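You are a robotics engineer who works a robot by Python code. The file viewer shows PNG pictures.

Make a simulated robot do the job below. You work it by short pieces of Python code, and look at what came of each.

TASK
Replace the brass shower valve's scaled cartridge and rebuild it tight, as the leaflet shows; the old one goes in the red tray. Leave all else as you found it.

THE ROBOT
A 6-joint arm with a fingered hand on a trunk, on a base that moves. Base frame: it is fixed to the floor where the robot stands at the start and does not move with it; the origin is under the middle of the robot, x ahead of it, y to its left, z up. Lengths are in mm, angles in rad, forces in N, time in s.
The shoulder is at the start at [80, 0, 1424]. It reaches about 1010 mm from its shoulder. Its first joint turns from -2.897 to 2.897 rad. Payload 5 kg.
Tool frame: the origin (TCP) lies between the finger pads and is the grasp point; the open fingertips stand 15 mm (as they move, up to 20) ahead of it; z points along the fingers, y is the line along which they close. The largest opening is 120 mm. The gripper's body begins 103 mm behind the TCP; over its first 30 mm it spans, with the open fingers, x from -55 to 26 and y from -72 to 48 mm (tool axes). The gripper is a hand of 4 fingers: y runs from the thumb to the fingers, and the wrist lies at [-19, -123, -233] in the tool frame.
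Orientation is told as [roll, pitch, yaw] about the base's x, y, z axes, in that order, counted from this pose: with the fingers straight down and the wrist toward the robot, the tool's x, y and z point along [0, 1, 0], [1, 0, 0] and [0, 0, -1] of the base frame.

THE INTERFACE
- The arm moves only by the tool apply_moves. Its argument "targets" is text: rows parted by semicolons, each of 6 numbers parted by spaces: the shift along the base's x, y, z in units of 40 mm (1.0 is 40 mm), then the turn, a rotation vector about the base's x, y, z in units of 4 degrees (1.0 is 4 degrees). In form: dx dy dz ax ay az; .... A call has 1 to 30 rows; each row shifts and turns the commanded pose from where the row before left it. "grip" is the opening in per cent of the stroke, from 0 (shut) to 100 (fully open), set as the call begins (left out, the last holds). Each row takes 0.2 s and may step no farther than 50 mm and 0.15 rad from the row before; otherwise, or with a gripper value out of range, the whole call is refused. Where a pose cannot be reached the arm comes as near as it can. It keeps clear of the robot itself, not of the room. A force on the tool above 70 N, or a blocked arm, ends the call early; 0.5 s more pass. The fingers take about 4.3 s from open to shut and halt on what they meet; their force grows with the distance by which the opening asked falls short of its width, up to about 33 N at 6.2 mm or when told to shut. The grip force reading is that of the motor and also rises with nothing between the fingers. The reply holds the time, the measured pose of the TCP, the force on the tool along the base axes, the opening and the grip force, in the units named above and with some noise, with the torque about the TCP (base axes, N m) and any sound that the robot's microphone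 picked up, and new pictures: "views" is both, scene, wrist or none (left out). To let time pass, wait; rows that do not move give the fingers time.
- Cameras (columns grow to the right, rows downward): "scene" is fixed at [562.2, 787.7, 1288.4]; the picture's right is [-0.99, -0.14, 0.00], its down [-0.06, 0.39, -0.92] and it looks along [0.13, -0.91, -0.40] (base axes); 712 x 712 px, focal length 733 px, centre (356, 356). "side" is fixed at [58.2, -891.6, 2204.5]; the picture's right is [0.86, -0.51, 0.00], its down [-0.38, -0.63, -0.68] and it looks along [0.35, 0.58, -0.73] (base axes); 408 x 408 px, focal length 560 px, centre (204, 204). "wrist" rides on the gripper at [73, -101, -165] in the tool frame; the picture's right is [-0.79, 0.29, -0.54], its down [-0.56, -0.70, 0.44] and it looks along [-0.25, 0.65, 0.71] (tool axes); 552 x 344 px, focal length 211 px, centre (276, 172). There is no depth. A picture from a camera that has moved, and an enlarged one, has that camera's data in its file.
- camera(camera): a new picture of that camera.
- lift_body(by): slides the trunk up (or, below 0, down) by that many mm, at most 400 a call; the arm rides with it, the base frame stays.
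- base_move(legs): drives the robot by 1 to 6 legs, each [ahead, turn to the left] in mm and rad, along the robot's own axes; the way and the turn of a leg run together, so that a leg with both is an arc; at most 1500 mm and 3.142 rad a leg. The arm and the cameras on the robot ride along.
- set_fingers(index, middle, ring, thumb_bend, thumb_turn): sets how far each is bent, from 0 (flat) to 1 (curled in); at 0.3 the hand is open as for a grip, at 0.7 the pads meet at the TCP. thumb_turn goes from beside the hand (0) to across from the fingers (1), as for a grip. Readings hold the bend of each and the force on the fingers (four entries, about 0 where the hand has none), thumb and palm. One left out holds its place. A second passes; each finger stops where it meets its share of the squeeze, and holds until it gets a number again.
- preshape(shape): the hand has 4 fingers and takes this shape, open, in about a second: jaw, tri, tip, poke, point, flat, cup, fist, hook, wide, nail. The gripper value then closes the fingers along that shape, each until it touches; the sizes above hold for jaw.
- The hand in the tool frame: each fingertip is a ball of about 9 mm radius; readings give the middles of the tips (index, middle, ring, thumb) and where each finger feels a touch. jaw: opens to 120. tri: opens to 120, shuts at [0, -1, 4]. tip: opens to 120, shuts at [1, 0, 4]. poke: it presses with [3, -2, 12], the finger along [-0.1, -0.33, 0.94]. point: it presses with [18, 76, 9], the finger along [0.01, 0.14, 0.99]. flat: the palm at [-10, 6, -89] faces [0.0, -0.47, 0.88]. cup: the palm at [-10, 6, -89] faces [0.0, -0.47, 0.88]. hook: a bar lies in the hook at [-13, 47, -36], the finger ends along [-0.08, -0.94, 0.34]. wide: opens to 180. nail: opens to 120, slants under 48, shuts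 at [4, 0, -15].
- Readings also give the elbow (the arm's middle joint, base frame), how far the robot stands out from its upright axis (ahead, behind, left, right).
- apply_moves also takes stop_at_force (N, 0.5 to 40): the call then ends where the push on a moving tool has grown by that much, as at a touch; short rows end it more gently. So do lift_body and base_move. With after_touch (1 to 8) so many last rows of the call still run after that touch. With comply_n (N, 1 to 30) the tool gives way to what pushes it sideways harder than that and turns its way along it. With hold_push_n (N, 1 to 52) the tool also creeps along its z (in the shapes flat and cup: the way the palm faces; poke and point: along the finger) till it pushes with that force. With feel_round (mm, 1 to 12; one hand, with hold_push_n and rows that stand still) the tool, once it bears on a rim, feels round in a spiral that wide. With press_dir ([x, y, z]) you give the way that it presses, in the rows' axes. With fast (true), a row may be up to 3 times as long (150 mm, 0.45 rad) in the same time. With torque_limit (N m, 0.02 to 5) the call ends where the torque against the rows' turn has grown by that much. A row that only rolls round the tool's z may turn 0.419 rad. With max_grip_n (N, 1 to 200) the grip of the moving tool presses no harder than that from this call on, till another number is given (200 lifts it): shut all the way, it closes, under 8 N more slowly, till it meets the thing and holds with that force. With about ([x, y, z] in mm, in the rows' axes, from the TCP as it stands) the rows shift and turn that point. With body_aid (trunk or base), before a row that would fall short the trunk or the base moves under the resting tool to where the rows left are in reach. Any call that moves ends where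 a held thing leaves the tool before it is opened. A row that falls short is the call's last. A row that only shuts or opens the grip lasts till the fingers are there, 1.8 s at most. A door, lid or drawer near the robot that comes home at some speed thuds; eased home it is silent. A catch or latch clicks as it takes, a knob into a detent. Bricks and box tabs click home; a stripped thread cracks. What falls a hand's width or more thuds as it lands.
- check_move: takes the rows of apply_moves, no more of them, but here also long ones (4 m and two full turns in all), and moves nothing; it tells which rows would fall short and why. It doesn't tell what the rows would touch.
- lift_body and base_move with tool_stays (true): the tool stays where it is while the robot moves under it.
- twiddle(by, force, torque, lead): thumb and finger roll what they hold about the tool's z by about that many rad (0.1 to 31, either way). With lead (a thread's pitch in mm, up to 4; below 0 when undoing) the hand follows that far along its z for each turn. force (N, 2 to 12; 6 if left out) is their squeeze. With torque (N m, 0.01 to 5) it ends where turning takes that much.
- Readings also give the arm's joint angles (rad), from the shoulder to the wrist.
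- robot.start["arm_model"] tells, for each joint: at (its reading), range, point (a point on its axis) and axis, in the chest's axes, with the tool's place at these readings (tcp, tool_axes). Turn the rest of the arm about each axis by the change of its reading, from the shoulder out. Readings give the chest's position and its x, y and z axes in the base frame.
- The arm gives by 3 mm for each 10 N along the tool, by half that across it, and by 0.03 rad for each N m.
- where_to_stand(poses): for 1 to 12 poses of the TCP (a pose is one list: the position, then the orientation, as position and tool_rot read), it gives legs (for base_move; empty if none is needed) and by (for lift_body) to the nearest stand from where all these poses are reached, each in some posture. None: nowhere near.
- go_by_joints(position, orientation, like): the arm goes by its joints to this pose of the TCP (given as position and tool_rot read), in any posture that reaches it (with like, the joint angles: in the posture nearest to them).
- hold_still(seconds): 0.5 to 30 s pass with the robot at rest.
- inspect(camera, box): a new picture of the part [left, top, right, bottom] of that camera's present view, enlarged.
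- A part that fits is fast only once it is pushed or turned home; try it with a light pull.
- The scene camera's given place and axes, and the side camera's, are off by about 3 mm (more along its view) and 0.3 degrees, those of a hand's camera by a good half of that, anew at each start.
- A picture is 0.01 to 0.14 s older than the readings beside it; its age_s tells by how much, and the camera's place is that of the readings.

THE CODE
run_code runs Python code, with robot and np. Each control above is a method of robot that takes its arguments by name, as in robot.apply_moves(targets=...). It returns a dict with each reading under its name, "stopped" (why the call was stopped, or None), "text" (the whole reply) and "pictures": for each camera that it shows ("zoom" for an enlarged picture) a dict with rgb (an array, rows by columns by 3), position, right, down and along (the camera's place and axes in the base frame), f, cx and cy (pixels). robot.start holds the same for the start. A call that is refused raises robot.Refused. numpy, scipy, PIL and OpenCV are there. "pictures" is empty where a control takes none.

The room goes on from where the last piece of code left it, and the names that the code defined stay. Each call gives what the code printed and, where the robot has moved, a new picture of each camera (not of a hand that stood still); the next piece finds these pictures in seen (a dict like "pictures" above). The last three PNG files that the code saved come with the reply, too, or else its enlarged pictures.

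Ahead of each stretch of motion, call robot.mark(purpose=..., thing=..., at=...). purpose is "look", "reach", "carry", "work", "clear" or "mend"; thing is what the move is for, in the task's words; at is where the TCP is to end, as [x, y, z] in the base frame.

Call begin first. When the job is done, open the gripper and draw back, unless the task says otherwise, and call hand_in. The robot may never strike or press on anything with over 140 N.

Request:
begin()

```text
The code runs in /workdir/runs/start0.
time_s: 0.0
position: [522.4, -285.7, 1089.3]
tool_rot: [0.0, 0.0, 0.0]
contact_force: [-0.9, 0.0, -0.2]
ft_torque: [0.01, 0.01, 0.02]
width: 119.9
gripper_force: 0.1
shape: jaw
bend: [0.3, 0.3, 0.3, 0.3, 0.97]
finger forces: [0.0, 0.0, 0.0, 0.0, 0.0, 0.1]
fingertips: [[7.5, 68.3, 4.4], [-13.0, 69.3, 5.8], [-36.7, 69.8, 0.5], [-0.3, -69.2, 1.8]]
joint angles: [0.759, 0.442, 0.0, 2.066, 0.466, -1.967, -0.457]
elbow: [231.3, -143.9, 1073.6]
trunk travel left (down, up): [-703.0, 137.0]
robot x, y, heading: [1.4, -2.3, -0.001]
stands out: [615.0, 296.0, 338.0, 357.0]
chest position: [0.7, -0.1, 1423.2]
chest axes: [[1.0, 0.0, -0.0001], [0.0, 1.0, 0.0001], [0.0001, -0.0001, 1.0]]
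at 0 s; pictures: scene, wrist, side
```

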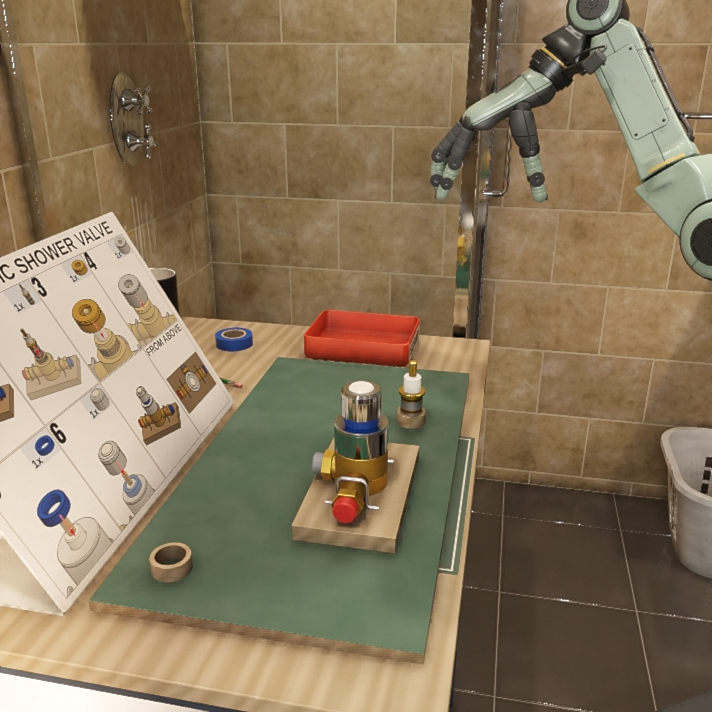

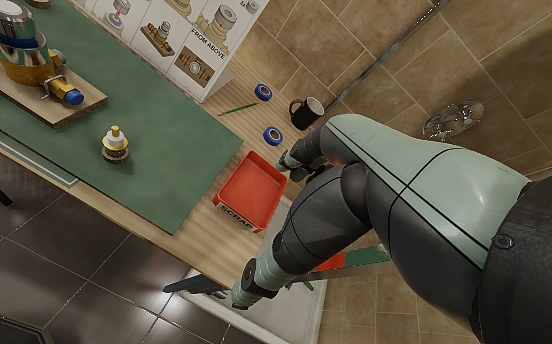

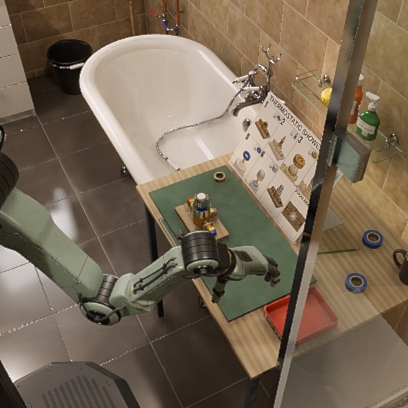

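```python
print(robot.start.keys())
print(robot.start['arm_model'])
from PIL import Image
def zoom(cam, box, name=None):
    r = robot.inspect(camera=cam, box=box)
    p = r['pictures']['zoom']
    if name: Image.fromarray(p['rgb']).save(name)
    return p
z1=zoom('scene',[0,200,240,440],'z1.png')
z2=zoom('scene',[0,380,240,620],'z2.png')
z3=zoom('side',[215,85,335,245],'z3.png')
print({k:v for k,v in z1.items() if k!='rgb'}, z1['rgb'].shape)
for c,p in robot.start['pictures'].items(): print(c,{k:v for k,v in p.items() if k!='rgb'})
```

```text
dict_keys(['stopped', 'text', 'time_s', 'position', 'tool_rot', 'contact_force', 'ft_torque', 'width', 'gripper_force', 'shape', 'bend', 'finger forces', 'fingertips', 'joint angles', 'elbow', 'trunk travel left (down, up)', 'robot x, y, heading', 'stands out', 'chest position', 'chest axes', 'pictures', 'arm_model'])
{'at': [0.75957, 0.44157, 0.0, 2.0663, 0.46513, -1.96629, -0.45797], 'range': [[-2.86234, 2.86234], [-1.15192, 2.16421], [0.0, 0.0], [0.03491, 2.56563], [-2.86234, 2.86234], [-2.00713, 2.00713], [-3.00197, 3.00197]], 'point': [[79.9, 0.2, 105.1], [79.9, 0.1, 0.1], [117.8, -35.8, -110.3], [231.5, -143.8, -351.4], [300.8, -209.6, -286.7], [400.0, -303.9, -100.4], [442.1, -303.9, -156.3]], 'axis': [[0.0001, -0.0001, -1.0], [-0.6887, -0.7251, 0.0], [0.0, 0.0, 0.0], [-0.6887, -0.7251, 0.0], [0.4292, -0.4076, 0.806], [-0.3533, -0.897, -0.2655], [0.6017, -0.0006, -0.7987]], 'slides': [False, False, False, False, False, False, False], 'tcp': [522.9, -284.6, -333.4], 'tool_axes': [[0.0003, 1.0, -0.0005], [1.0, -0.0003, -0.0002], [-0.0002, -0.0005, -1.0]]}
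{'position': array([ 562.2,  787.7, 1288.4]), 'right': array([-0.9898, -0.1427,  0.    ]), 'down': array([-0.0566,  0.3923, -0.9181]), 'along': array([ 0.131 , -0.9087, -0.3963]), 'f': 2174.3, 'cx': 1056.1, 'cy': 462.8, 'age_s': 0.061} (712, 712, 3)
scene {'position': array([ 562.2,  787.7, 1288.4]), 'right': array([-0.9898, -0.1427,  0.    ]), 'down': array([-0.0566,  0.3923, -0.9181]), 'along': array([ 0.131 , -0.9087, -0.3963]), 'f': 732.9, 'cx': 356.0, 'cy': 356.0, 'age_s': 0.061}
wrist {'position': array([ 421.4, -212.6, 1254.6]), 'right': array([ 0.2872, -0.7903,  0.5412]), 'down': array([-0.7002, -0.5588, -0.4444]), 'along': array([ 0.6536, -0.2513, -0.714 ]), 'f': 211.1, 'cx': 276.0, 'cy': 172.0, 'age_s': 0.032}
side {'position': array([  58.2, -891.6, 2204.5]), 'right': array([ 0.8584, -0.513 ,  0.    ]), 'down': array([-0.3769, -0.6307, -0.6784]), 'along': array([ 0.348 ,  0.5823, -0.7347]), 'f': 560.5, 'cx': 204.0, 'cy': 204.0, 'age_s': 0.067}
at 0 s; pictures: z1.png, z2.png, z3.png
```

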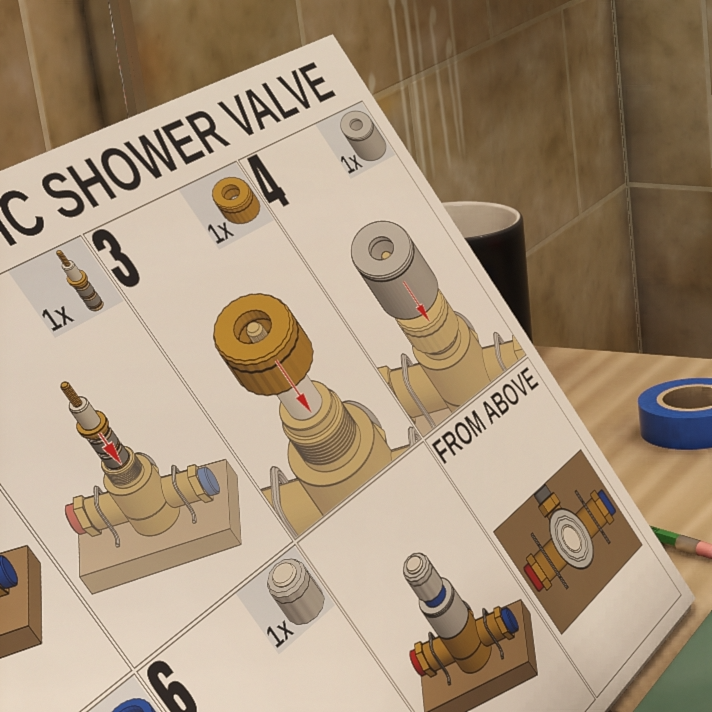

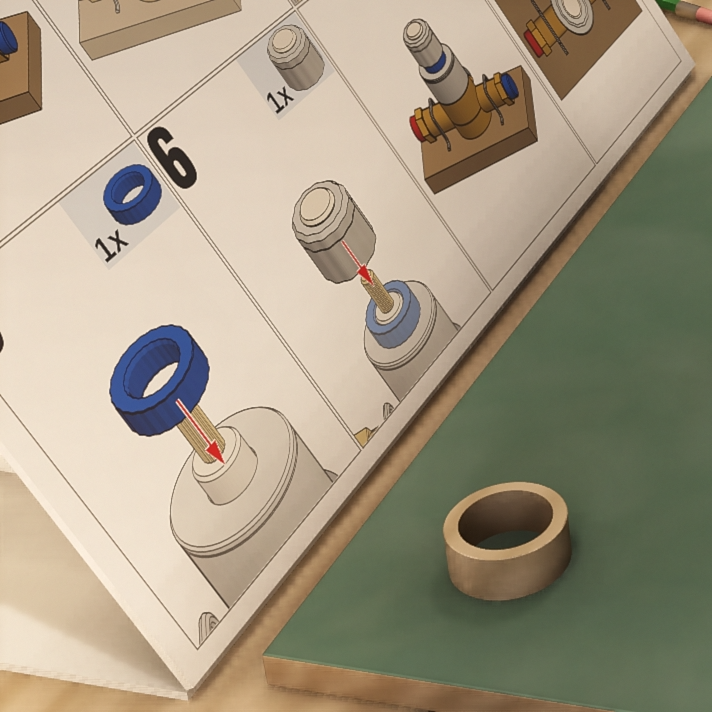

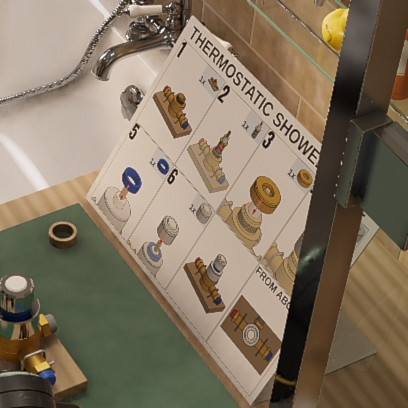

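```python
z4=zoom('scene',[280,360,440,560],'z4.png')
z5=zoom('scene',[365,345,465,445],'z5.png')
z6=zoom('side',[170,180,240,250],'z6.png')
for z in (z4,z5,z6): print({k:v for k,v in z.items() if k in('f','cx','cy')}, z['rgb'].shape)
```

```text
{'f': 2609.1, 'cx': 341.8, 'cy': -14.2} (712, 712, 3)
{'f': 5218.3, 'cx': -64.1, 'cy': 78.3} (712, 712, 3)
{'f': 3266.8, 'cx': 198.2, 'cy': 139.9} (408, 408, 3)
at 0 s; pictures: z4.png, z5.png, z6.png
```

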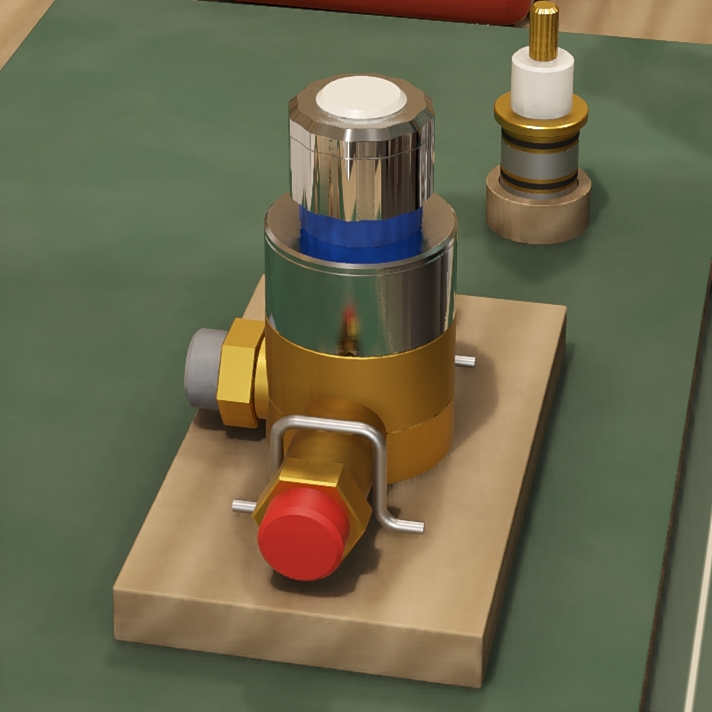

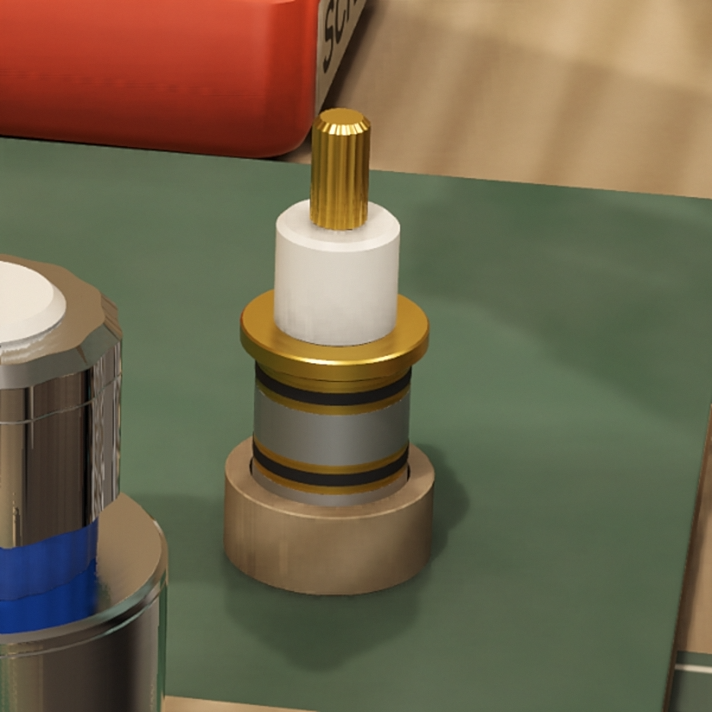

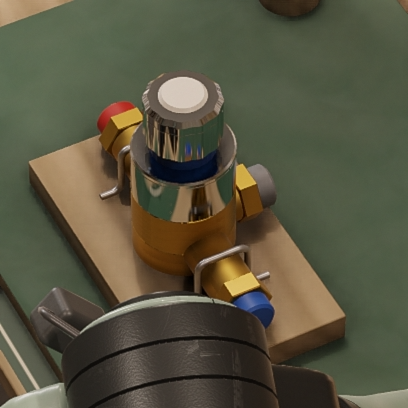

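```python
z7=zoom('scene',[0,290,120,410],'z7.png')
z8=zoom('side',[240,100,305,165],'z8.png')
z9=zoom('wrist',[0,0,170,170],'z9.png')
```

```text
at 0 s; pictures: z7.png, z8.png, z9.png
```

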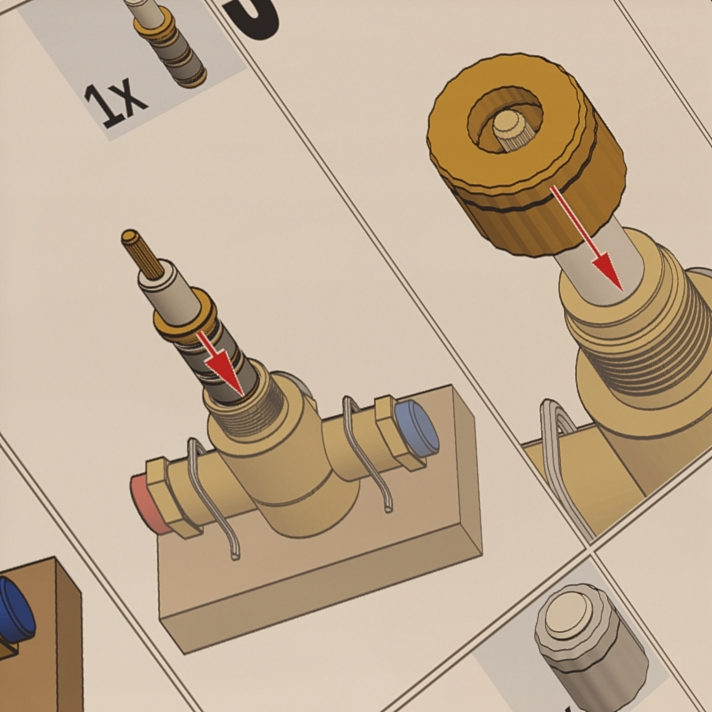

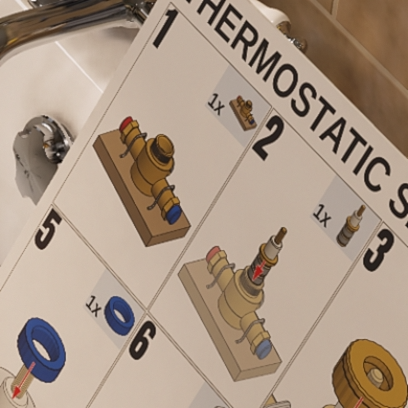

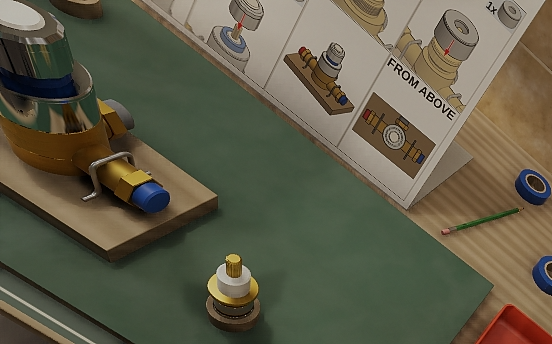

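```python
import cv2
def ray(p,u,v):
    d=np.array(p['along'])+np.array(p['right'])*(u-p['cx'])/p['f']+np.array(p['down'])*(v-p['cy'])/p['f']
    return np.array(p['position'],float), d/np.linalg.norm(d)
def tri(*obs):
    A=np.zeros((3,3));b=np.zeros(3);rs=[]
    for p,u,v in obs:
        o,d=ray(p,u,v);M=np.eye(3)-np.outer(d,d);A+=M;b+=M@o;rs.append((o,M))
    x=np.linalg.solve(A,b)
    return x.round(1),[round(float(np.linalg.norm(M@(x-o))),1) for o,M in rs]
def proj(p,X):
    d=np.array(X,float)-p['position']
    z=d@p['along']
    return np.stack([p['cx']+p['f']*(d@p['right'])/z,p['cy']+p['f']*(d@p['down'])/z],-1)
def onz(p,u,v,z):
    o,d=ray(p,u,v);return (o+d*(z-o[2])/d[2]).round(1)
S=robot.start['pictures']
print('knob top',tri((z4,361,96),(z6,182,93)))
print('board corner +y -x',tri((z4,483,637),(z6,29,161)))
print('board corner -y +x',tri((z6,345,316),(z9,218,196)))
print('board corner -y -x',tri((z4,567,306),(z9,107,251)))
print('new cart tip',tri((z5,341,116),(z9,233,258)))
print('knob top',tri((z4,361,96),(z6,182,93),(z9,15,14)))
za=zoom('side',[145,160,245,260],'za.png')
zb=zoom('side',[200,250,350,400],'zb.png')
zc=zoom('scene',[270,290,490,400],'zc.png')
```

```text
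knob top (array([653.6, 123.3, 965.3]), [1.3, 1.3])
board corner +y -x (array([607.8, 215.4, 851.6]), [1.5, 1.5])
board corner -y +x (array([698.8,  26.4, 851.5]), [3.0, 3.0])
board corner -y -x (array([595.9,  31.5, 847.6]), [0.3, 0.3])
new cart tip (array([612. , -59.1, 916.3]), [0.1, 0.1])
knob top (array([653.8, 120.9, 963.5]), [1.0, 3.4, 3.2])
at 0 s; pictures: za.png, zb.png, zc.png
```

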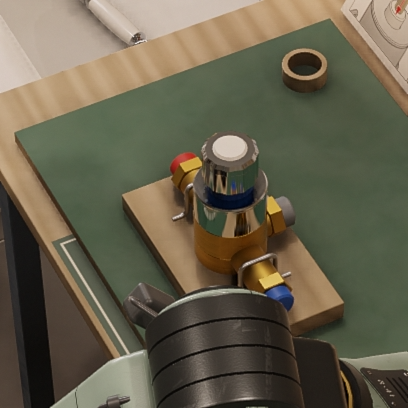

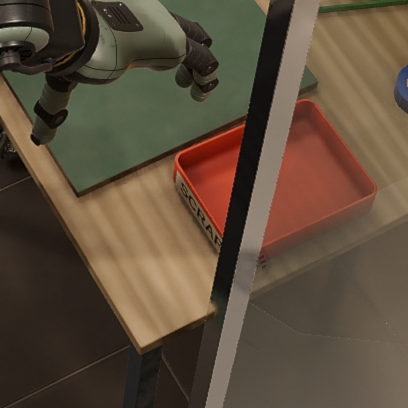

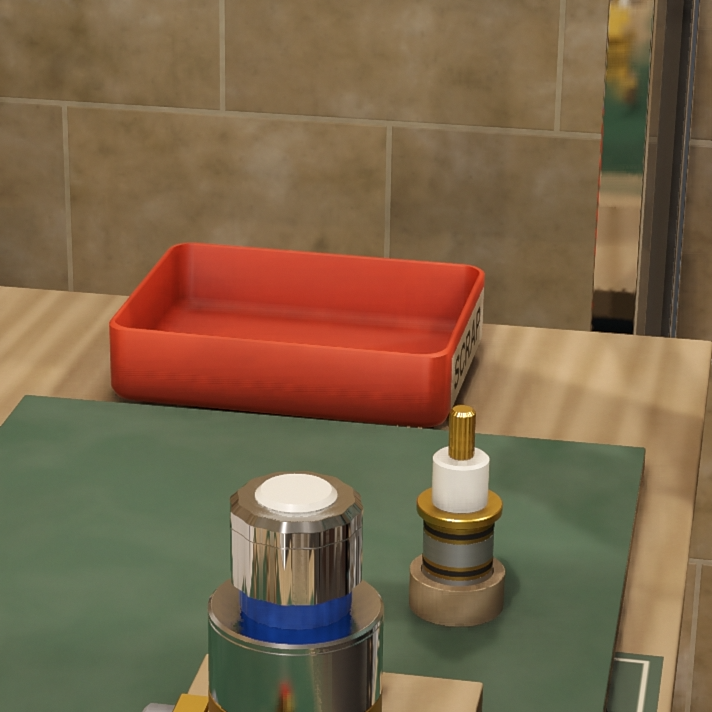

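```python
sc=S['scene'];sd=S['side'];wr=S['wrist']
print('mat corner +x+y',tri((z2,263,656),(za,331,19)))
print('mat corner -x+y',tri((sc,424,654),(za,15,133)))
print('mat corner -x-y',tri((zc,645,448),(zb,78,191)),tri((zc,645,448),(zb,78,191),(wr,172,234)))
print('mat corner +x-y',tri((zc,24,396),(zb,318,84)),tri((zc,24,396),(zb,318,84),(z9,493,286)))
print('table corner',tri((zc,710,341),(zb,141,347)))
print('ring top',tri((z2,506,520),(za,304,64)))
print('tray',tri((zc,447,354),(zb,175,154)),tri((zc,112,325),(zb,309,99)),tri((zc,180,244),(zb,377,188)))
zd=zoom('scene',[305,370,425,490],'zd.png')
ze=zoom('side',[186,186,220,220],'ze.png')
print({k:v for k,v in zd.items() if k in('f','cx','cy')})
```

```text
mat corner +x+y (array([870.7, 317.3, 833.4]), [2.0, 2.0])
mat corner -x+y (array([572.6, 336.6, 833.4]), [0.9, 0.9])
mat corner -x-y (array([ 538.5, -219.1,  832.2]), [1.9, 1.9]) (array([ 538.2, -220.8,  832.2]), [2.0, 2.5, 1.7])
mat corner +x-y (array([ 836. , -240.4,  830.5]), [0.9, 0.9]) (array([ 835.6, -240.7,  829.9]), [0.3, 1.6, 1.4])
table corner (array([ 503.6, -388.2,  819. ]), [1.2, 1.2])
ring top (array([812. , 267.6, 850.5]), [1.4, 1.4])
tray (array([ 634.6, -248.7,  862.2]), [3.7, 3.7]) (array([ 797.6, -265. ,  860.5]), [1.9, 1.9]) (array([ 787.3, -385.5,  860.8]), [3.4, 3.4])
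{'f': 4348.6, 'cx': 302.6, 'cy': -83.1}
at 0 s; pictures: zd.png, ze.png
```

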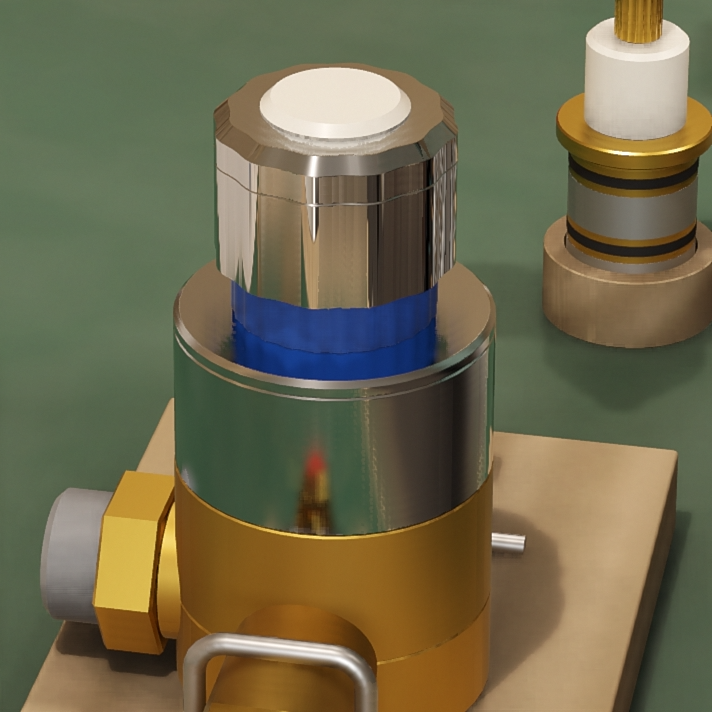

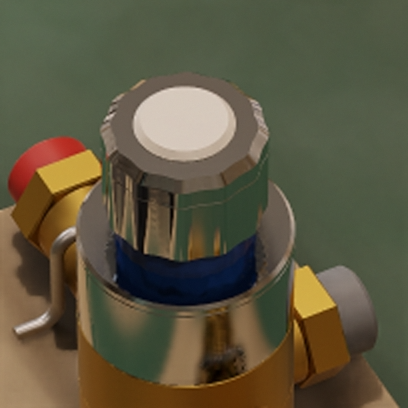

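```python
def circ(c,r,z,n=180):
    t=np.linspace(0,2*np.pi,n);return np.stack([c[0]+r*np.cos(t),c[1]+r*np.sin(t),np.full(n,z)],1)
def overlay(p,circles,name,pts=()):
    im=np.ascontiguousarray(p['rgb']).copy()
    for c,r,z in circles:
        uv=proj(p,circ(c,r,z))
        cv2.polylines(im,[(uv*16).astype(np.int32)],True,(255,0,255),1,cv2.LINE_AA,4)
    for X in pts:
        u,v=proj(p,X);cv2.drawMarker(im,(int(round(u)),int(round(v))),(0,255,255),cv2.MARKER_CROSS,12,1)
    Image.fromarray(im).save(name)
def front_z(p,u,v,c,r):
    # height at which the ray meets the near side of an upright cylinder
    o,d=ray(p,u,v);q=o[:2]-np.array(c[:2]);a=d[:2]@d[:2];b=2*q@d[:2];cc=q@q-r*r
    t=(-b-np.sqrt(b*b-4*a*cc))/(2*a);return round(float(o[2]+t*d[2]),1)
def diam(p,u1,u2,X):
    return round(float(abs(u2-u1)*((np.array(X)-p['position'])@p['along'])/p['f']),1)
print(tri((zd,335,96),(ze,184,116)))
V=np.array([654,123.0])
print('knob d',diam(zd,214,459,[*V,955]),'ring d',diam(zd,232,438,[*V,930]),'sleeve d',diam(zd,174,496,[*V,925]), 'cap',diam(zd,259,411,[*V,963]))
print('knob bottom',front_z(zd,335,309,V,20.3),'knob chamfer',front_z(zd,335,176,V,20.3),'ring bottom',front_z(zd,335,353,V,17.8),'sleeve top',front_z(zd,335,381,V,27),'sleeve bottom',front_z(zd,335,535,V,28))
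C=np.array([612,-59.])
print('stem d',diam(z5,311,370,[*C,905]),'white d',diam(z5,275,400,[*C,890]),'flange',diam(z5,240,431,[*C,875]),'body',diam(z5,253,410,[*C,860]),'stand',diam(z5,224,435,[*C,845]))
print('stem bot',front_z(z5,339,229,C,5.3),'white top',front_z(z5,337,251,C,11.3),'white bot',front_z(z5,336,345,C,11.3),'flange top',front_z(z5,335,364,C,17.4),'flange bot',front_z(z5,335,381,C,17.4),'stand top',front_z(z5,330,517,C,19.5),'stand bot',front_z(z5,329,595,C,19.5))
overlay(zd,[(V,20.5,960),(V,20.5,935),(V,17.8,925),(V,28,924),(V,28,895)],'o1.png')
overlay(ze,[(V,20.5,960),(V,20.5,935),(V,17.8,925),(V,28,924),(V,28,895)],'o2.png')
```

```text
(array([653.8, 123.3, 966.3]), [1.5, 1.5])
knob d 42.2 ring d 35.9 sleeve d 56.3 cap 26.0
knob bottom 935.1 knob chamfer 960.3 ring bottom 925.2 sleeve top 924.9 sleeve bottom 895.3
stem d 10.5 white d 22.4 flange 34.4 body 28.5 stand 38.5
stem bot 896.7 white top 895.2 white bot 876.8 flange top 876.0 flange bot 872.7 stand top 846.5 stand bot 830.7
at 0 s; pictures: o1.png, o2.png
```

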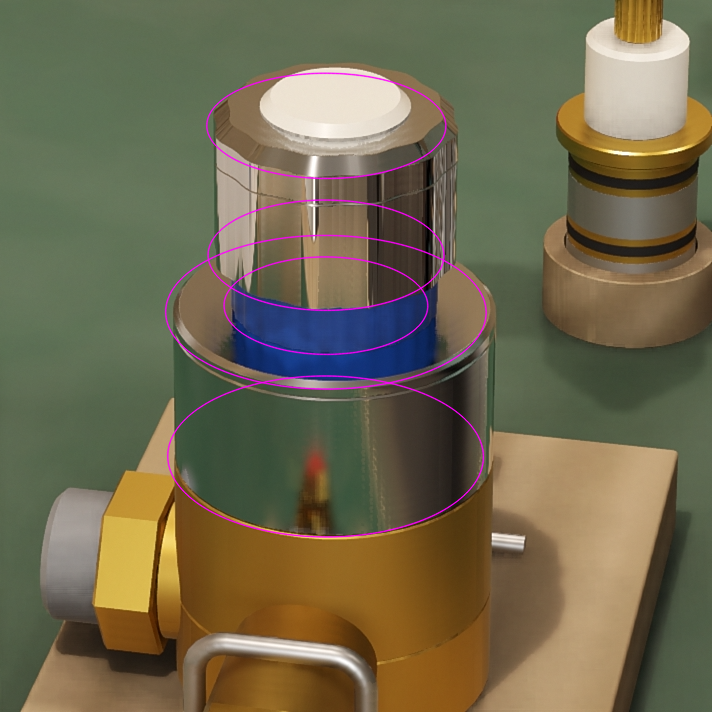

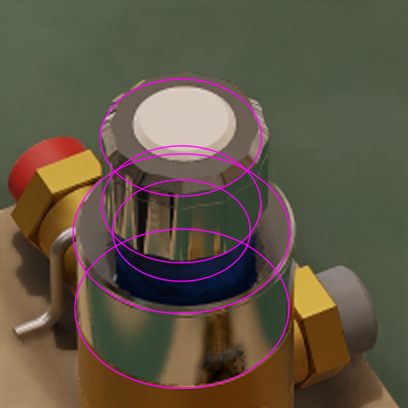

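```python
from scipy.spatial.transform import Rotation as Rot
from scipy.optimize import least_squares
AM=robot.start['arm_model']
R0=np.array([[0,1,0],[1,0,0],[0,0,-1.]]).T
def Rtool(rpy): return Rot.from_euler('xyz',rpy).as_matrix()@R0
def fk(q,chest=(0.7,-0.1,1423.2),pts=False):
    R=np.eye(3);t=np.zeros(3);P=[]
    for i in range(7):
        a=np.array(AM['axis'][i]);p=np.array(AM['point'][i])
        P.append(R@p+t+chest)
        if np.linalg.norm(a)<.5: continue
        Ri=Rot.from_rotvec(a/np.linalg.norm(a)*(q[i]-AM['at'][i])).as_matrix()
        t=t+R@(p-Ri@p);R=R@Ri
    out=(R@np.array(AM['tcp'])+t+chest, R@np.array(AM['tool_axes']).T)
    return (out+(np.array(P),)) if pts else out
idx=[0,1,3,4,5,6]
lo=np.array(AM['range'])[idx,0];hi=np.array(AM['range'])[idx,1]
def ik(pos,rpy,q0,chest=(0.7,-0.1,1423.2),lim=False):
    Rt=Rtool(rpy)
    def f(x):
        q=np.zeros(7);q[idx]=x;p,R=fk(q,np.array(chest))
        return np.r_[(p-pos),300*Rot.from_matrix(R@Rt.T).as_rotvec()]
    x0=np.array(q0)[idx]
    s=least_squares(f,np.clip(x0,lo+1e-4,hi-1e-4),bounds=(lo,hi)) if lim else least_squares(f,x0)
    q=np.zeros(7);q[idx]=s.x;return q,np.linalg.norm(s.fun)
q0=np.array(robot.start['joint angles'])
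np.set_printoptions(precision=2,suppress=True,linewidth=160)
print(lo,hi)
for P in [(654,123,1030),(654,123,950),(654,123,905),(612,-59,885),(612,-59,960),(720,-60,845),(720,-160,845),(640,280,845),(720,280,845),(710,-320,860)]:
    q,e=ik(np.array(P),[0,0,0],q0);print(P,q,round(e,1))
for sgn in(1,-1):
    q=q0
    for yaw in np.arange(0,1.9,0.3)*sgn:
        q,e=ik(np.array((654,123,912)),[0,0,yaw],q);print(round(yaw,1),q,round(e,1))
print(robot.where_to_stand(poses=[[654,123,950,0,0,0],[654,123,1030,0,0,0],[654,123,910,0,0,0.6],[654,123,910,0,0,-0.6],[710,-320,860,0,0,0],[640,280,845,0,0,0]])['text'])
zh=zoom('scene',[420,90,560,230],'zh.png')
T=np.array(robot.start['position'])+np.array(robot.start['fingertips'])@R0.T
overlay(zh,[],'zh.png',T)
```

```text
[-2.86 -1.15  0.03 -2.86 -2.01 -3.  ] [2.86 2.16 2.57 2.86 2.01 3.  ]
(654, 123, 1030) [-0.23  0.38  0.    1.94 -0.14 -1.69  0.17] 0.0
(654, 123, 950) [-0.23  0.28  0.    1.83 -0.14 -1.47  0.19] 0.0
(654, 123, 905) [-0.23  0.24  0.    1.74 -0.14 -1.35  0.21] 0.0
(612, -59, 885) [ 0.19  0.12  0.    1.84  0.12 -1.33 -0.18] 0.0
(612, -59, 960) [ 0.19  0.19  0.    1.99  0.11 -1.54 -0.16] 0.0
(720, -60, 845) [ 0.15  0.36  0.    1.38  0.1  -1.11 -0.17] 0.0
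(720, -160, 845) [ 0.33  0.43  0.    1.28  0.22 -1.1  -0.37] 0.0
(640, 280, 845) [-0.54  0.33  0.    1.44 -0.34 -1.21  0.57] 0.0
(720, 280, 845) [-0.47  0.52  0.    1.13 -0.31 -1.08  0.53] 0.0
(710, -320, 860) [ 0.59  0.62  0.    1.    0.39 -1.09 -0.68] 0.0
0.0 [-0.23  0.25  0.    1.75 -0.14 -1.37  0.21] 0.0
0.3 [-0.15  0.26  0.    1.74  0.09 -1.36 -0.14] 0.0
0.6 [-0.08  0.3   0.    1.68  0.31 -1.41 -0.48] 0.0
0.9 [-0.03  0.37  0.    1.58  0.48 -1.5  -0.8 ] 0.0
1.2 [-0.    0.45  0.    1.44  0.6  -1.62 -1.08] 0.0
1.5 [ 0.    0.55  0.    1.28  0.65 -1.73 -1.36] 0.0
1.8 [-0.01  0.66  0.    1.09  0.66 -1.84 -1.64] 0.0
-0.0 [-0.23  0.25  0.    1.75 -0.14 -1.37  0.21] 0.0
-0.3 [-0.3   0.27  0.    1.72 -0.35 -1.45  0.55] 0.0
-0.6 [-0.37  0.32  0.    1.65 -0.52 -1.56  0.86] 0.0
-0.9 [-0.41  0.4   0.    1.53 -0.63 -1.7   1.15] 0.0
-1.2 [-0.42  0.49  0.    1.39 -0.67 -1.84  1.43] 0.0
-1.5 [-0.42  0.59  0.    1.21 -0.66 -1.96  1.71] 0.0
-1.8 [-0.4   0.7   0.    1.02 -0.58 -2.05  2.02] 0.0
legs: [[0.0, -0.785], [106.1, 0.0], [0.0, 0.785]]
by: 0.0
at 0 s; pictures: scene, wrist, side, zh.png
```

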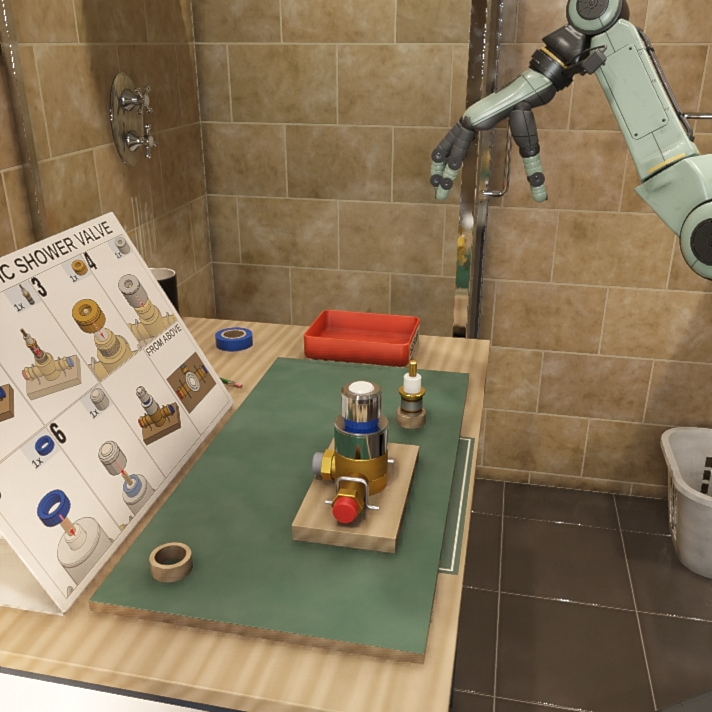

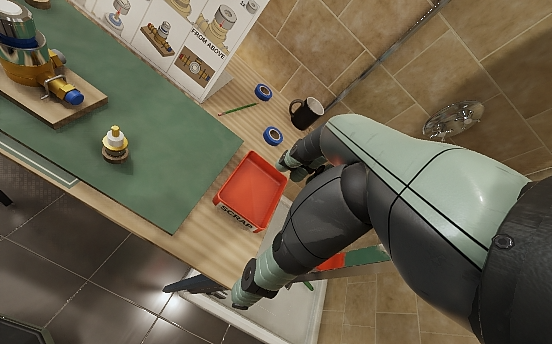

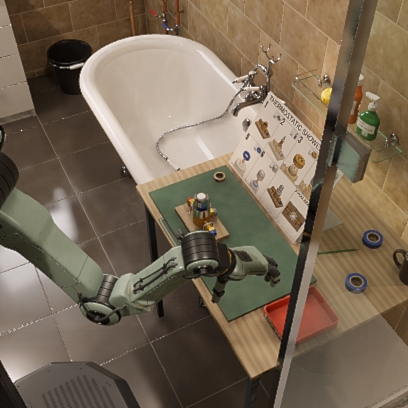

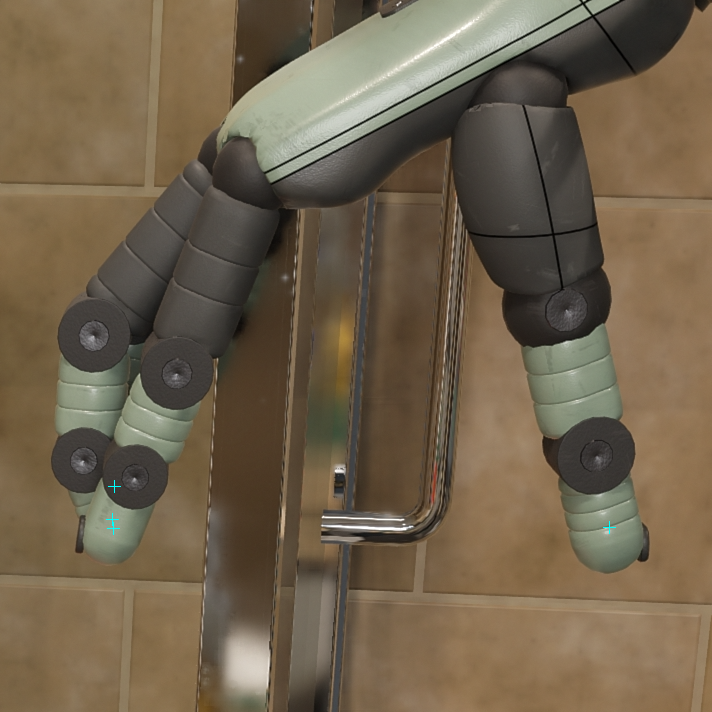

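```python
for P in [[654,123,950,0,0,0],[654,123,1030,0,0,0],[654,123,910,0,0,0.6],[654,123,910,0,0,-0.6],[654,123,910,0,0,1.2],[654,123,910,0,0,-1.2],[710,-320,860,0,0,0],[690,-305,850,0,0,-0.4],[640,280,845,0,0,0],[720,280,845,0,0,0],[720,-60,840,0,0,0],[720,-160,840,0,0,0],[612,-59,885,0,0,0]]:
    print(P,robot.where_to_stand(poses=[P])['text'].replace('\n',' '))
def vline(a,b):
    o1,d1=ray(*a);o2,d2=ray(*b)
    t=np.linalg.solve(np.c_[d1[:2],-d2[:2]],o2[:2]-o1[:2]);return (o1+t[0]*d1)[:2]
print('post',vline((sc,475,250),(sd,306,250)))
print('leaflet top right',tri((sc,112,212),(sd,326,153)))
print('leaflet bottom right',tri((sc,233,405),(wr,200,103)),'bottom left',tri((sc,64,613),(sd,229,163)))
```

```text
[654, 123, 950, 0, 0, 0] legs: [] by: 0.0
[654, 123, 1030, 0, 0, 0] legs: [] by: 0.0
[654, 123, 910, 0, 0, 0.6] legs: [] by: 0.0
[654, 123, 910, 0, 0, -0.6] legs: [] by: 0.0
[654, 123, 910, 0, 0, 1.2] legs: [] by: -100.0
[654, 123, 910, 0, 0, -1.2] legs: [[75.0, 0.0]] by: 0.0
[710, -320, 860, 0, 0, 0] legs: [[75.0, 0.0]] by: -100.0
[690, -305, 850, 0, 0, -0.4] legs: [[75.0, 0.0]] by: 0.0
[640, 280, 845, 0, 0, 0] legs: [] by: -100.0
[720, 280, 845, 0, 0, 0] legs: [] by: -200.0
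[720, -60, 840, 0, 0, 0] legs: [] by: -100.0
[720, -160, 840, 0, 0, 0] legs: [] by: -100.0
[612, -59, 885, 0, 0, 0] legs: [] by: 0.0
post [ 535.23 -450.95]
leaflet top right (array([ 980.1,  -33.2, 1104.1]), [6.8, 6.8])
leaflet bottom right (array([862.6, -90.1, 821. ]), [0.8, 0.8]) bottom left (array([889.7, 326.6, 825.5]), [1.4, 1.4])
at 0 s; pictures: scene, wrist, side
```

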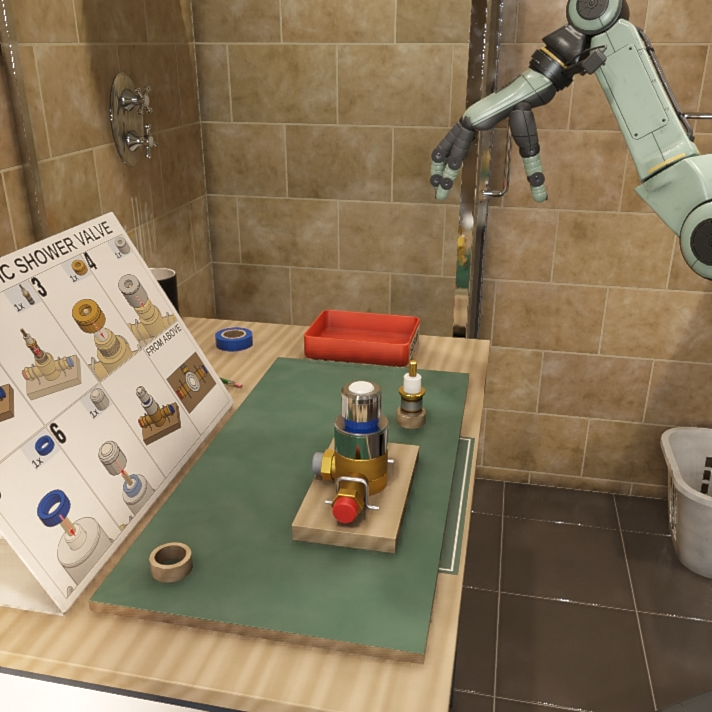

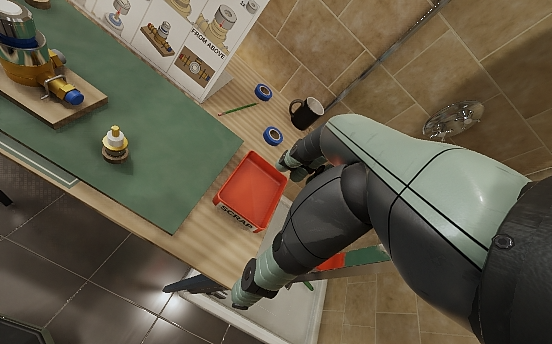

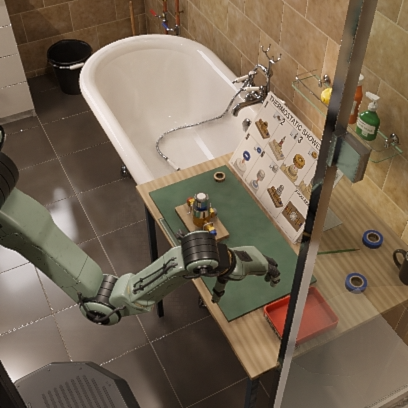

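```python
DEG4=np.radians(4)
st={'pos':np.array(robot.start['position'],float),'R':np.eye(3),'last':robot.start}
def fmt(rows): return '; '.join(' '.join('%.4f'%v for v in r) for r in rows)
def row(dp=(0,0,0),rv=(0,0,0)): return np.r_[np.array(dp)/40,np.array(rv)/DEG4]
def chk(way):
    p=st['pos'].copy();R=st['R'];rows=[]
    for w in way:
        Rn=Rot.from_euler('xyz',[0,0,w[3]]).as_matrix()
        rows.append(row(np.array(w[:3])-p,Rot.from_matrix(Rn@R.T).as_rotvec()));p=np.array(w[:3],float);R=Rn
    print(robot.check_move(targets=fmt(rows))['text'])
chk([(654,123,1020,0),(654,123,950,0),(654,123,912,1.2),(654,123,912,0),(654,123,912,-1.2),(654,123,1000,0),(720,280,840,0),(620,280,840,0),(720,-60,840,0),(720,-160,840,0),(700,-315,900,0),(700,-315,845,0),(770,123,840,0)])
```

```text
every row is in reach
fingertips at the last pose, as now bent (base frame): [[839.0, 132.0, 837.0], [840.0, 110.0, 836.0], [840.0, 88.0, 841.0], [702.0, 124.0, 839.0]]
at 0 s; pictures: scene, wrist, side
```

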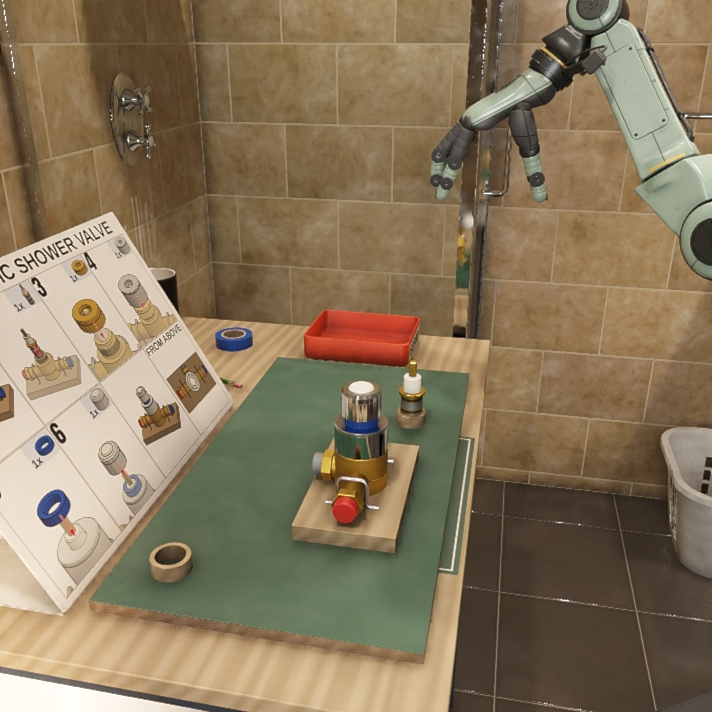

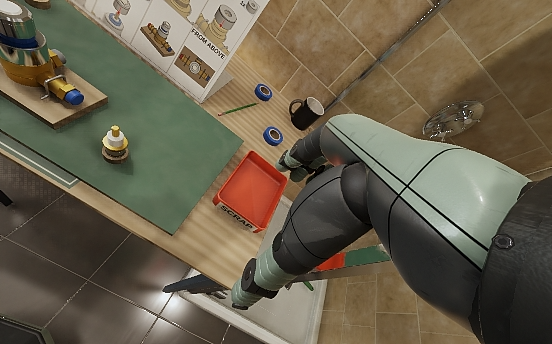

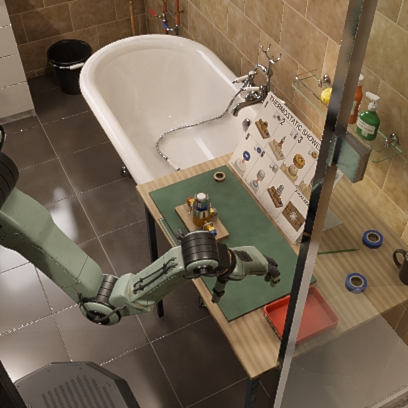

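```python
LOG=[]
def show(r):
    st['last']=r;LOG.append(r)
    keys=['time_s','position','tool_rot','contact_force','ft_torque','width','gripper_force','finger forces','fingertips']
    print(' | '.join(f"{k}: {r[k]}" for k in keys if k in r))
    known=set(robot.start.keys())
    ex={k:v for k,v in r.items() if k not in known}
    if r.get('stopped') or ex: print('   STOPPED:',r.get('stopped'),ex)
    return r
def path(pts,rad=30):
    pts=[np.array(p,float) for p in pts];out=[pts[0]]
    for i in range(1,len(pts)-1):
        a,b,c=pts[i-1],pts[i],pts[i+1];la=np.linalg.norm(b-a);lc=np.linalg.norm(c-b)
        ra=min(rad,la*(1 if i==1 else .5));rc=min(rad,lc*(1 if i==len(pts)-2 else .5))
        p0=b+(a-b)/la*ra;p2=b+(c-b)/lc*rc
        for t in np.linspace(0,1,12): out.append((1-t)**2*p0+2*t*(1-t)*b+t*t*p2)
    out.append(pts[-1]);return np.array(out)
def plan(way,rpy=None,v=40,rad=30,acc=14):
    P=path([st['pos']]+list(way),rad);s=np.r_[0,np.cumsum(np.linalg.norm(np.diff(P,axis=0),axis=1))];L=s[-1]
    Rn=st['R'] if rpy is None else Rot.from_euler('xyz',rpy).as_matrix()
    rv=Rot.from_matrix(Rn@st['R'].T).as_rotvec()
    for n in range(1,31):
        w=np.minimum(v,acc*np.minimum(np.arange(1,n+1),np.arange(n,0,-1)))
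        if w.sum()>=L and np.linalg.norm(rv)*w.max()/w.sum()<0.14: break
    fr=np.r_[0,np.cumsum(w)/w.sum()]
    Q=np.stack([np.interp(fr*L,s,P[:,k]) for k in range(3)],1)
    return [row(Q[i+1]-Q[i],rv*(fr[i+1]-fr[i])) for i in range(n)],Rn
def go(*way,rpy=None,v=40,rad=30,acc=14,still=0,pre=0,**kw):
    rows,Rn=plan(way,rpy,v,rad,acc)
    rows=[row()]*pre+rows+[row()]*still
    r=robot.apply_moves(targets=fmt(rows),**kw)
    st['R']=Rn
    st['pos']=np.array(way[-1],float)
    if r['stopped'] or 'hold_push_n' in kw or 'comply_n' in kw: st['pos']=np.array(r['position'],float)
    return show(r)
def grip(mm,**kw):
    return show(robot.apply_moves(targets=fmt([row()]),grip=mm/1.2,**kw))
def tips(r=None):
    r=r or st['last'];return np.array(r['position'])+np.array(r['fingertips'])@Rtool(r['tool_rot']).T
def zat(cam,X,half,name=None):
    p=S[cam] if cam!='wrist' else robot.camera(camera='wrist')['pictures']['wrist']
    u,v=proj(p,X);hh=half if cam!='wrist' else half*344/552
    H,W=p['rgb'].shape[:2]
    u=np.clip(u,half,W-half);v=np.clip(v,hh,H-hh)
    return zoom(cam,[int(round(u-half)),int(round(v-hh)),int(round(u+half)),int(round(v+hh))],name)
robot.mark(purpose='reach',thing='knob',at=[654,123,952])
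show(robot.preshape(shape='tri'))
go((654,124,1040),(654,124,992),grip=66/1.2,rad=45)
a1=zat('scene',(654,123,970),70,'a1.png');a2=zat('wrist',(654,123,965),60,'a2.png');a3=zat('side',(654,123,965),34,'a3.png')
```

```text
time_s: 0.9 | position: [522.4, -285.8, 1089.4] | tool_rot: [0.0, 0.0, 0.0] | contact_force: [0.1, 0.4, 0.3] | ft_torque: [-0.02, -0.03, 0.04] | width: 118.3 | gripper_force: 0.1 | finger forces: [0.0, 0.1, 0.0, 0.0, 0.0, 0.0] | fingertips: [[11.4, 67.7, 4.5], [-11.0, 69.0, 4.6], [-33.5, -8.8, -62.4], [0.4, -69.7, 1.7]]
time_s: 4.2 | position: [653.6, 127.3, 991.6] | tool_rot: [0.0, 0.002, 0.0] | contact_force: [-0.2, 0.7, 0.1] | ft_torque: [0.01, 0.04, 0.02] | width: 64.9 | gripper_force: 0.0 | finger forces: [0.0, 0.1, 0.0, 0.0, 0.1, 0.1] | fingertips: [[10.8, 41.7, 4.9], [-12.2, 42.1, 4.7], [-33.0, -8.9, -66.5], [-0.5, -42.7, 2.5]]
   STOPPED: None {"joints allow a turn about the tool's z of": [1.222, -1.745]}
at 4 s; pictures: scene, wrist, side, a1.png, a2.png, a3.png
```

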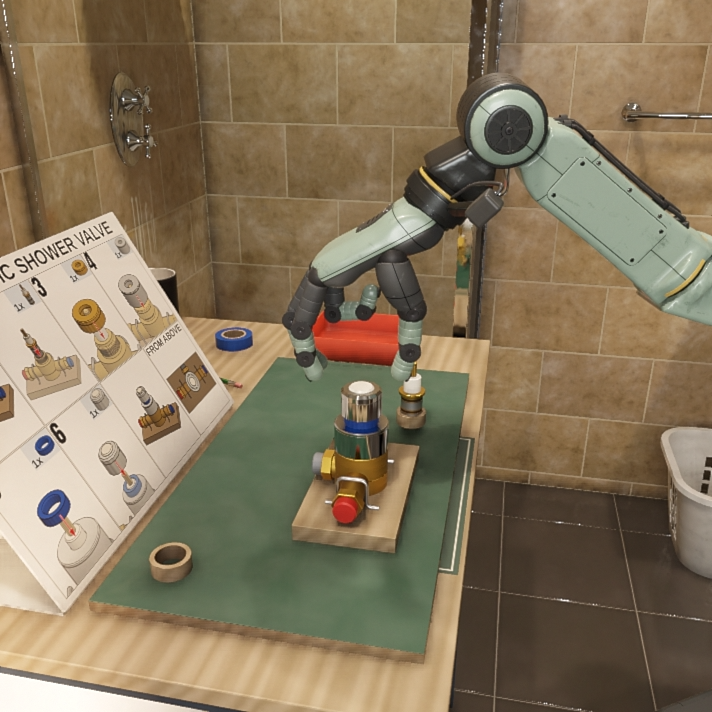

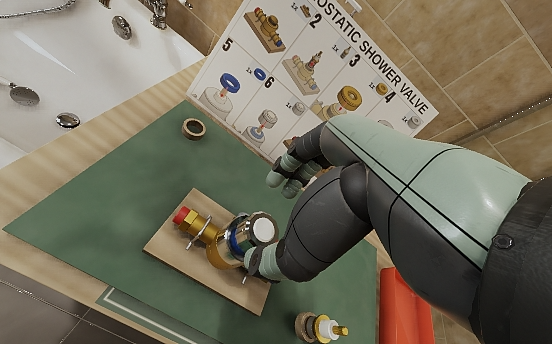

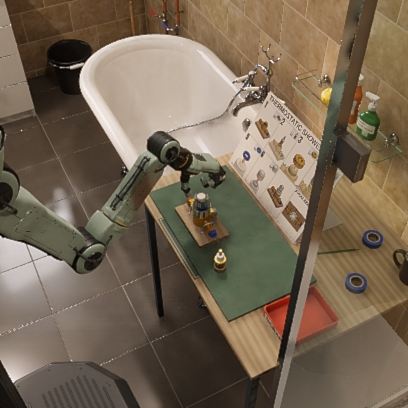

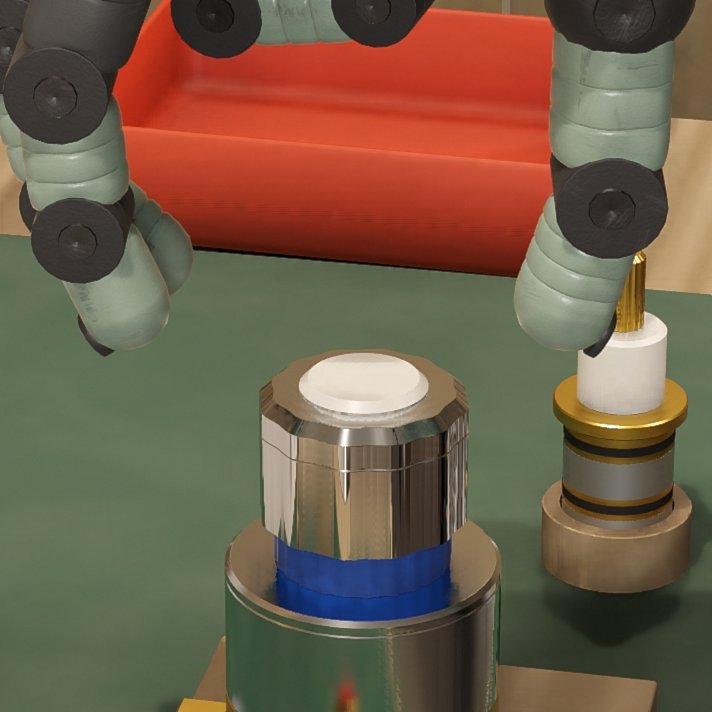

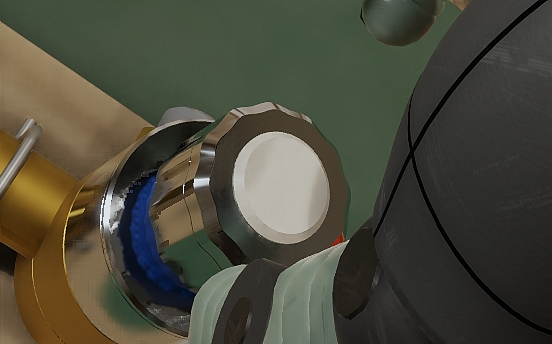

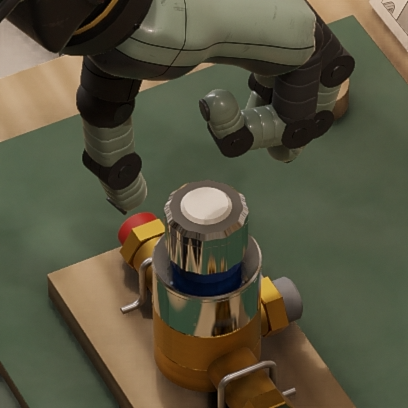

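```python
r=robot.camera(camera='wrist');print(r['text'],r.keys());print(r['pictures']['wrist']['position'],a2['position'])
print(st['last']['text'])
def ovt(p,name,T=None,circles=(),rad=(8.5,8.5,8.5,9.5)):
    T=tips() if T is None else T
    im=np.ascontiguousarray(p['rgb']).copy()
    for X,rr in zip(T,rad):
        u,v=proj(p,X);z=(X-p['position'])@p['along']
        cv2.circle(im,(int(u*16),int(v*16)),int(16*rr*p['f']/z),(0,255,255),1,cv2.LINE_AA,4)
    for c,r_,z in circles:
        uv=proj(p,circ(c,r_,z));cv2.polylines(im,[(uv*16).astype(np.int32)],True,(255,0,255),1,cv2.LINE_AA,4)
    Image.fromarray(im).save(name)
cs=[(V,11.5,966),(V,21,960),(V,28,924)]
ovt(a1,'o1.png',circles=cs);ovt(a2,'o2.png',circles=cs);ovt(a3,'o3.png',circles=cs)
print(tri((a1,363,377),(a2,287,183)),tri((a3,206,202),(a2,287,183)),tri((a1,363,377),(a2,287,183),(a3,206,202)))
```

```text
taken dict_keys(['stopped', 'text', 'taken', 'pictures'])
[ 552.6  200.3 1157.4] [ 552.6  200.3 1157.4]
time_s: 4.2
position: [653.6, 127.3, 991.6]
tool_rot: [0.0, 0.002, 0.0]
contact_force: [-0.2, 0.7, 0.1]
ft_torque: [0.01, 0.04, 0.02]
width: 64.9
gripper_force: 0.0
shape: tri
bend: [0.48, 0.48, 0.95, 0.5, 1.0]
finger forces: [0.0, 0.1, 0.0, 0.0, 0.1, 0.1]
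fingertips: [[10.8, 41.7, 4.9], [-12.2, 42.1, 4.7], [-33.0, -8.9, -66.5], [-0.5, -42.7, 2.5]]
joint angles: [-0.236, 0.333, 0.0, 1.883, -0.141, -1.585, 0.187]
elbow: [245.9, 38.9, 1048.4]
joints allow a turn about the tool's z of: [1.222, -1.745]
trunk travel left (down, up): [-703.0, 137.0]
robot x, y, heading: [1.4, -2.3, -0.001]
stands out: [736.0, 296.0, 338.0, 338.0]
chest position: [0.7, 0.2, 1423.2]
chest axes: [[1.0, 0.0, -0.0001], [0.0, 1.0, -0.0001], [0.0001, 0.0001, 1.0]]
(array([653.4, 118.3, 963.5]), [0.3, 0.3]) (array([652.3, 120.5, 969.4]), [1.5, 1.5]) (array([653.1, 121.2, 966.6]), [1.8, 1.9, 2.3])
at 4 s; pictures: o1.png, o2.png, o3.png
```

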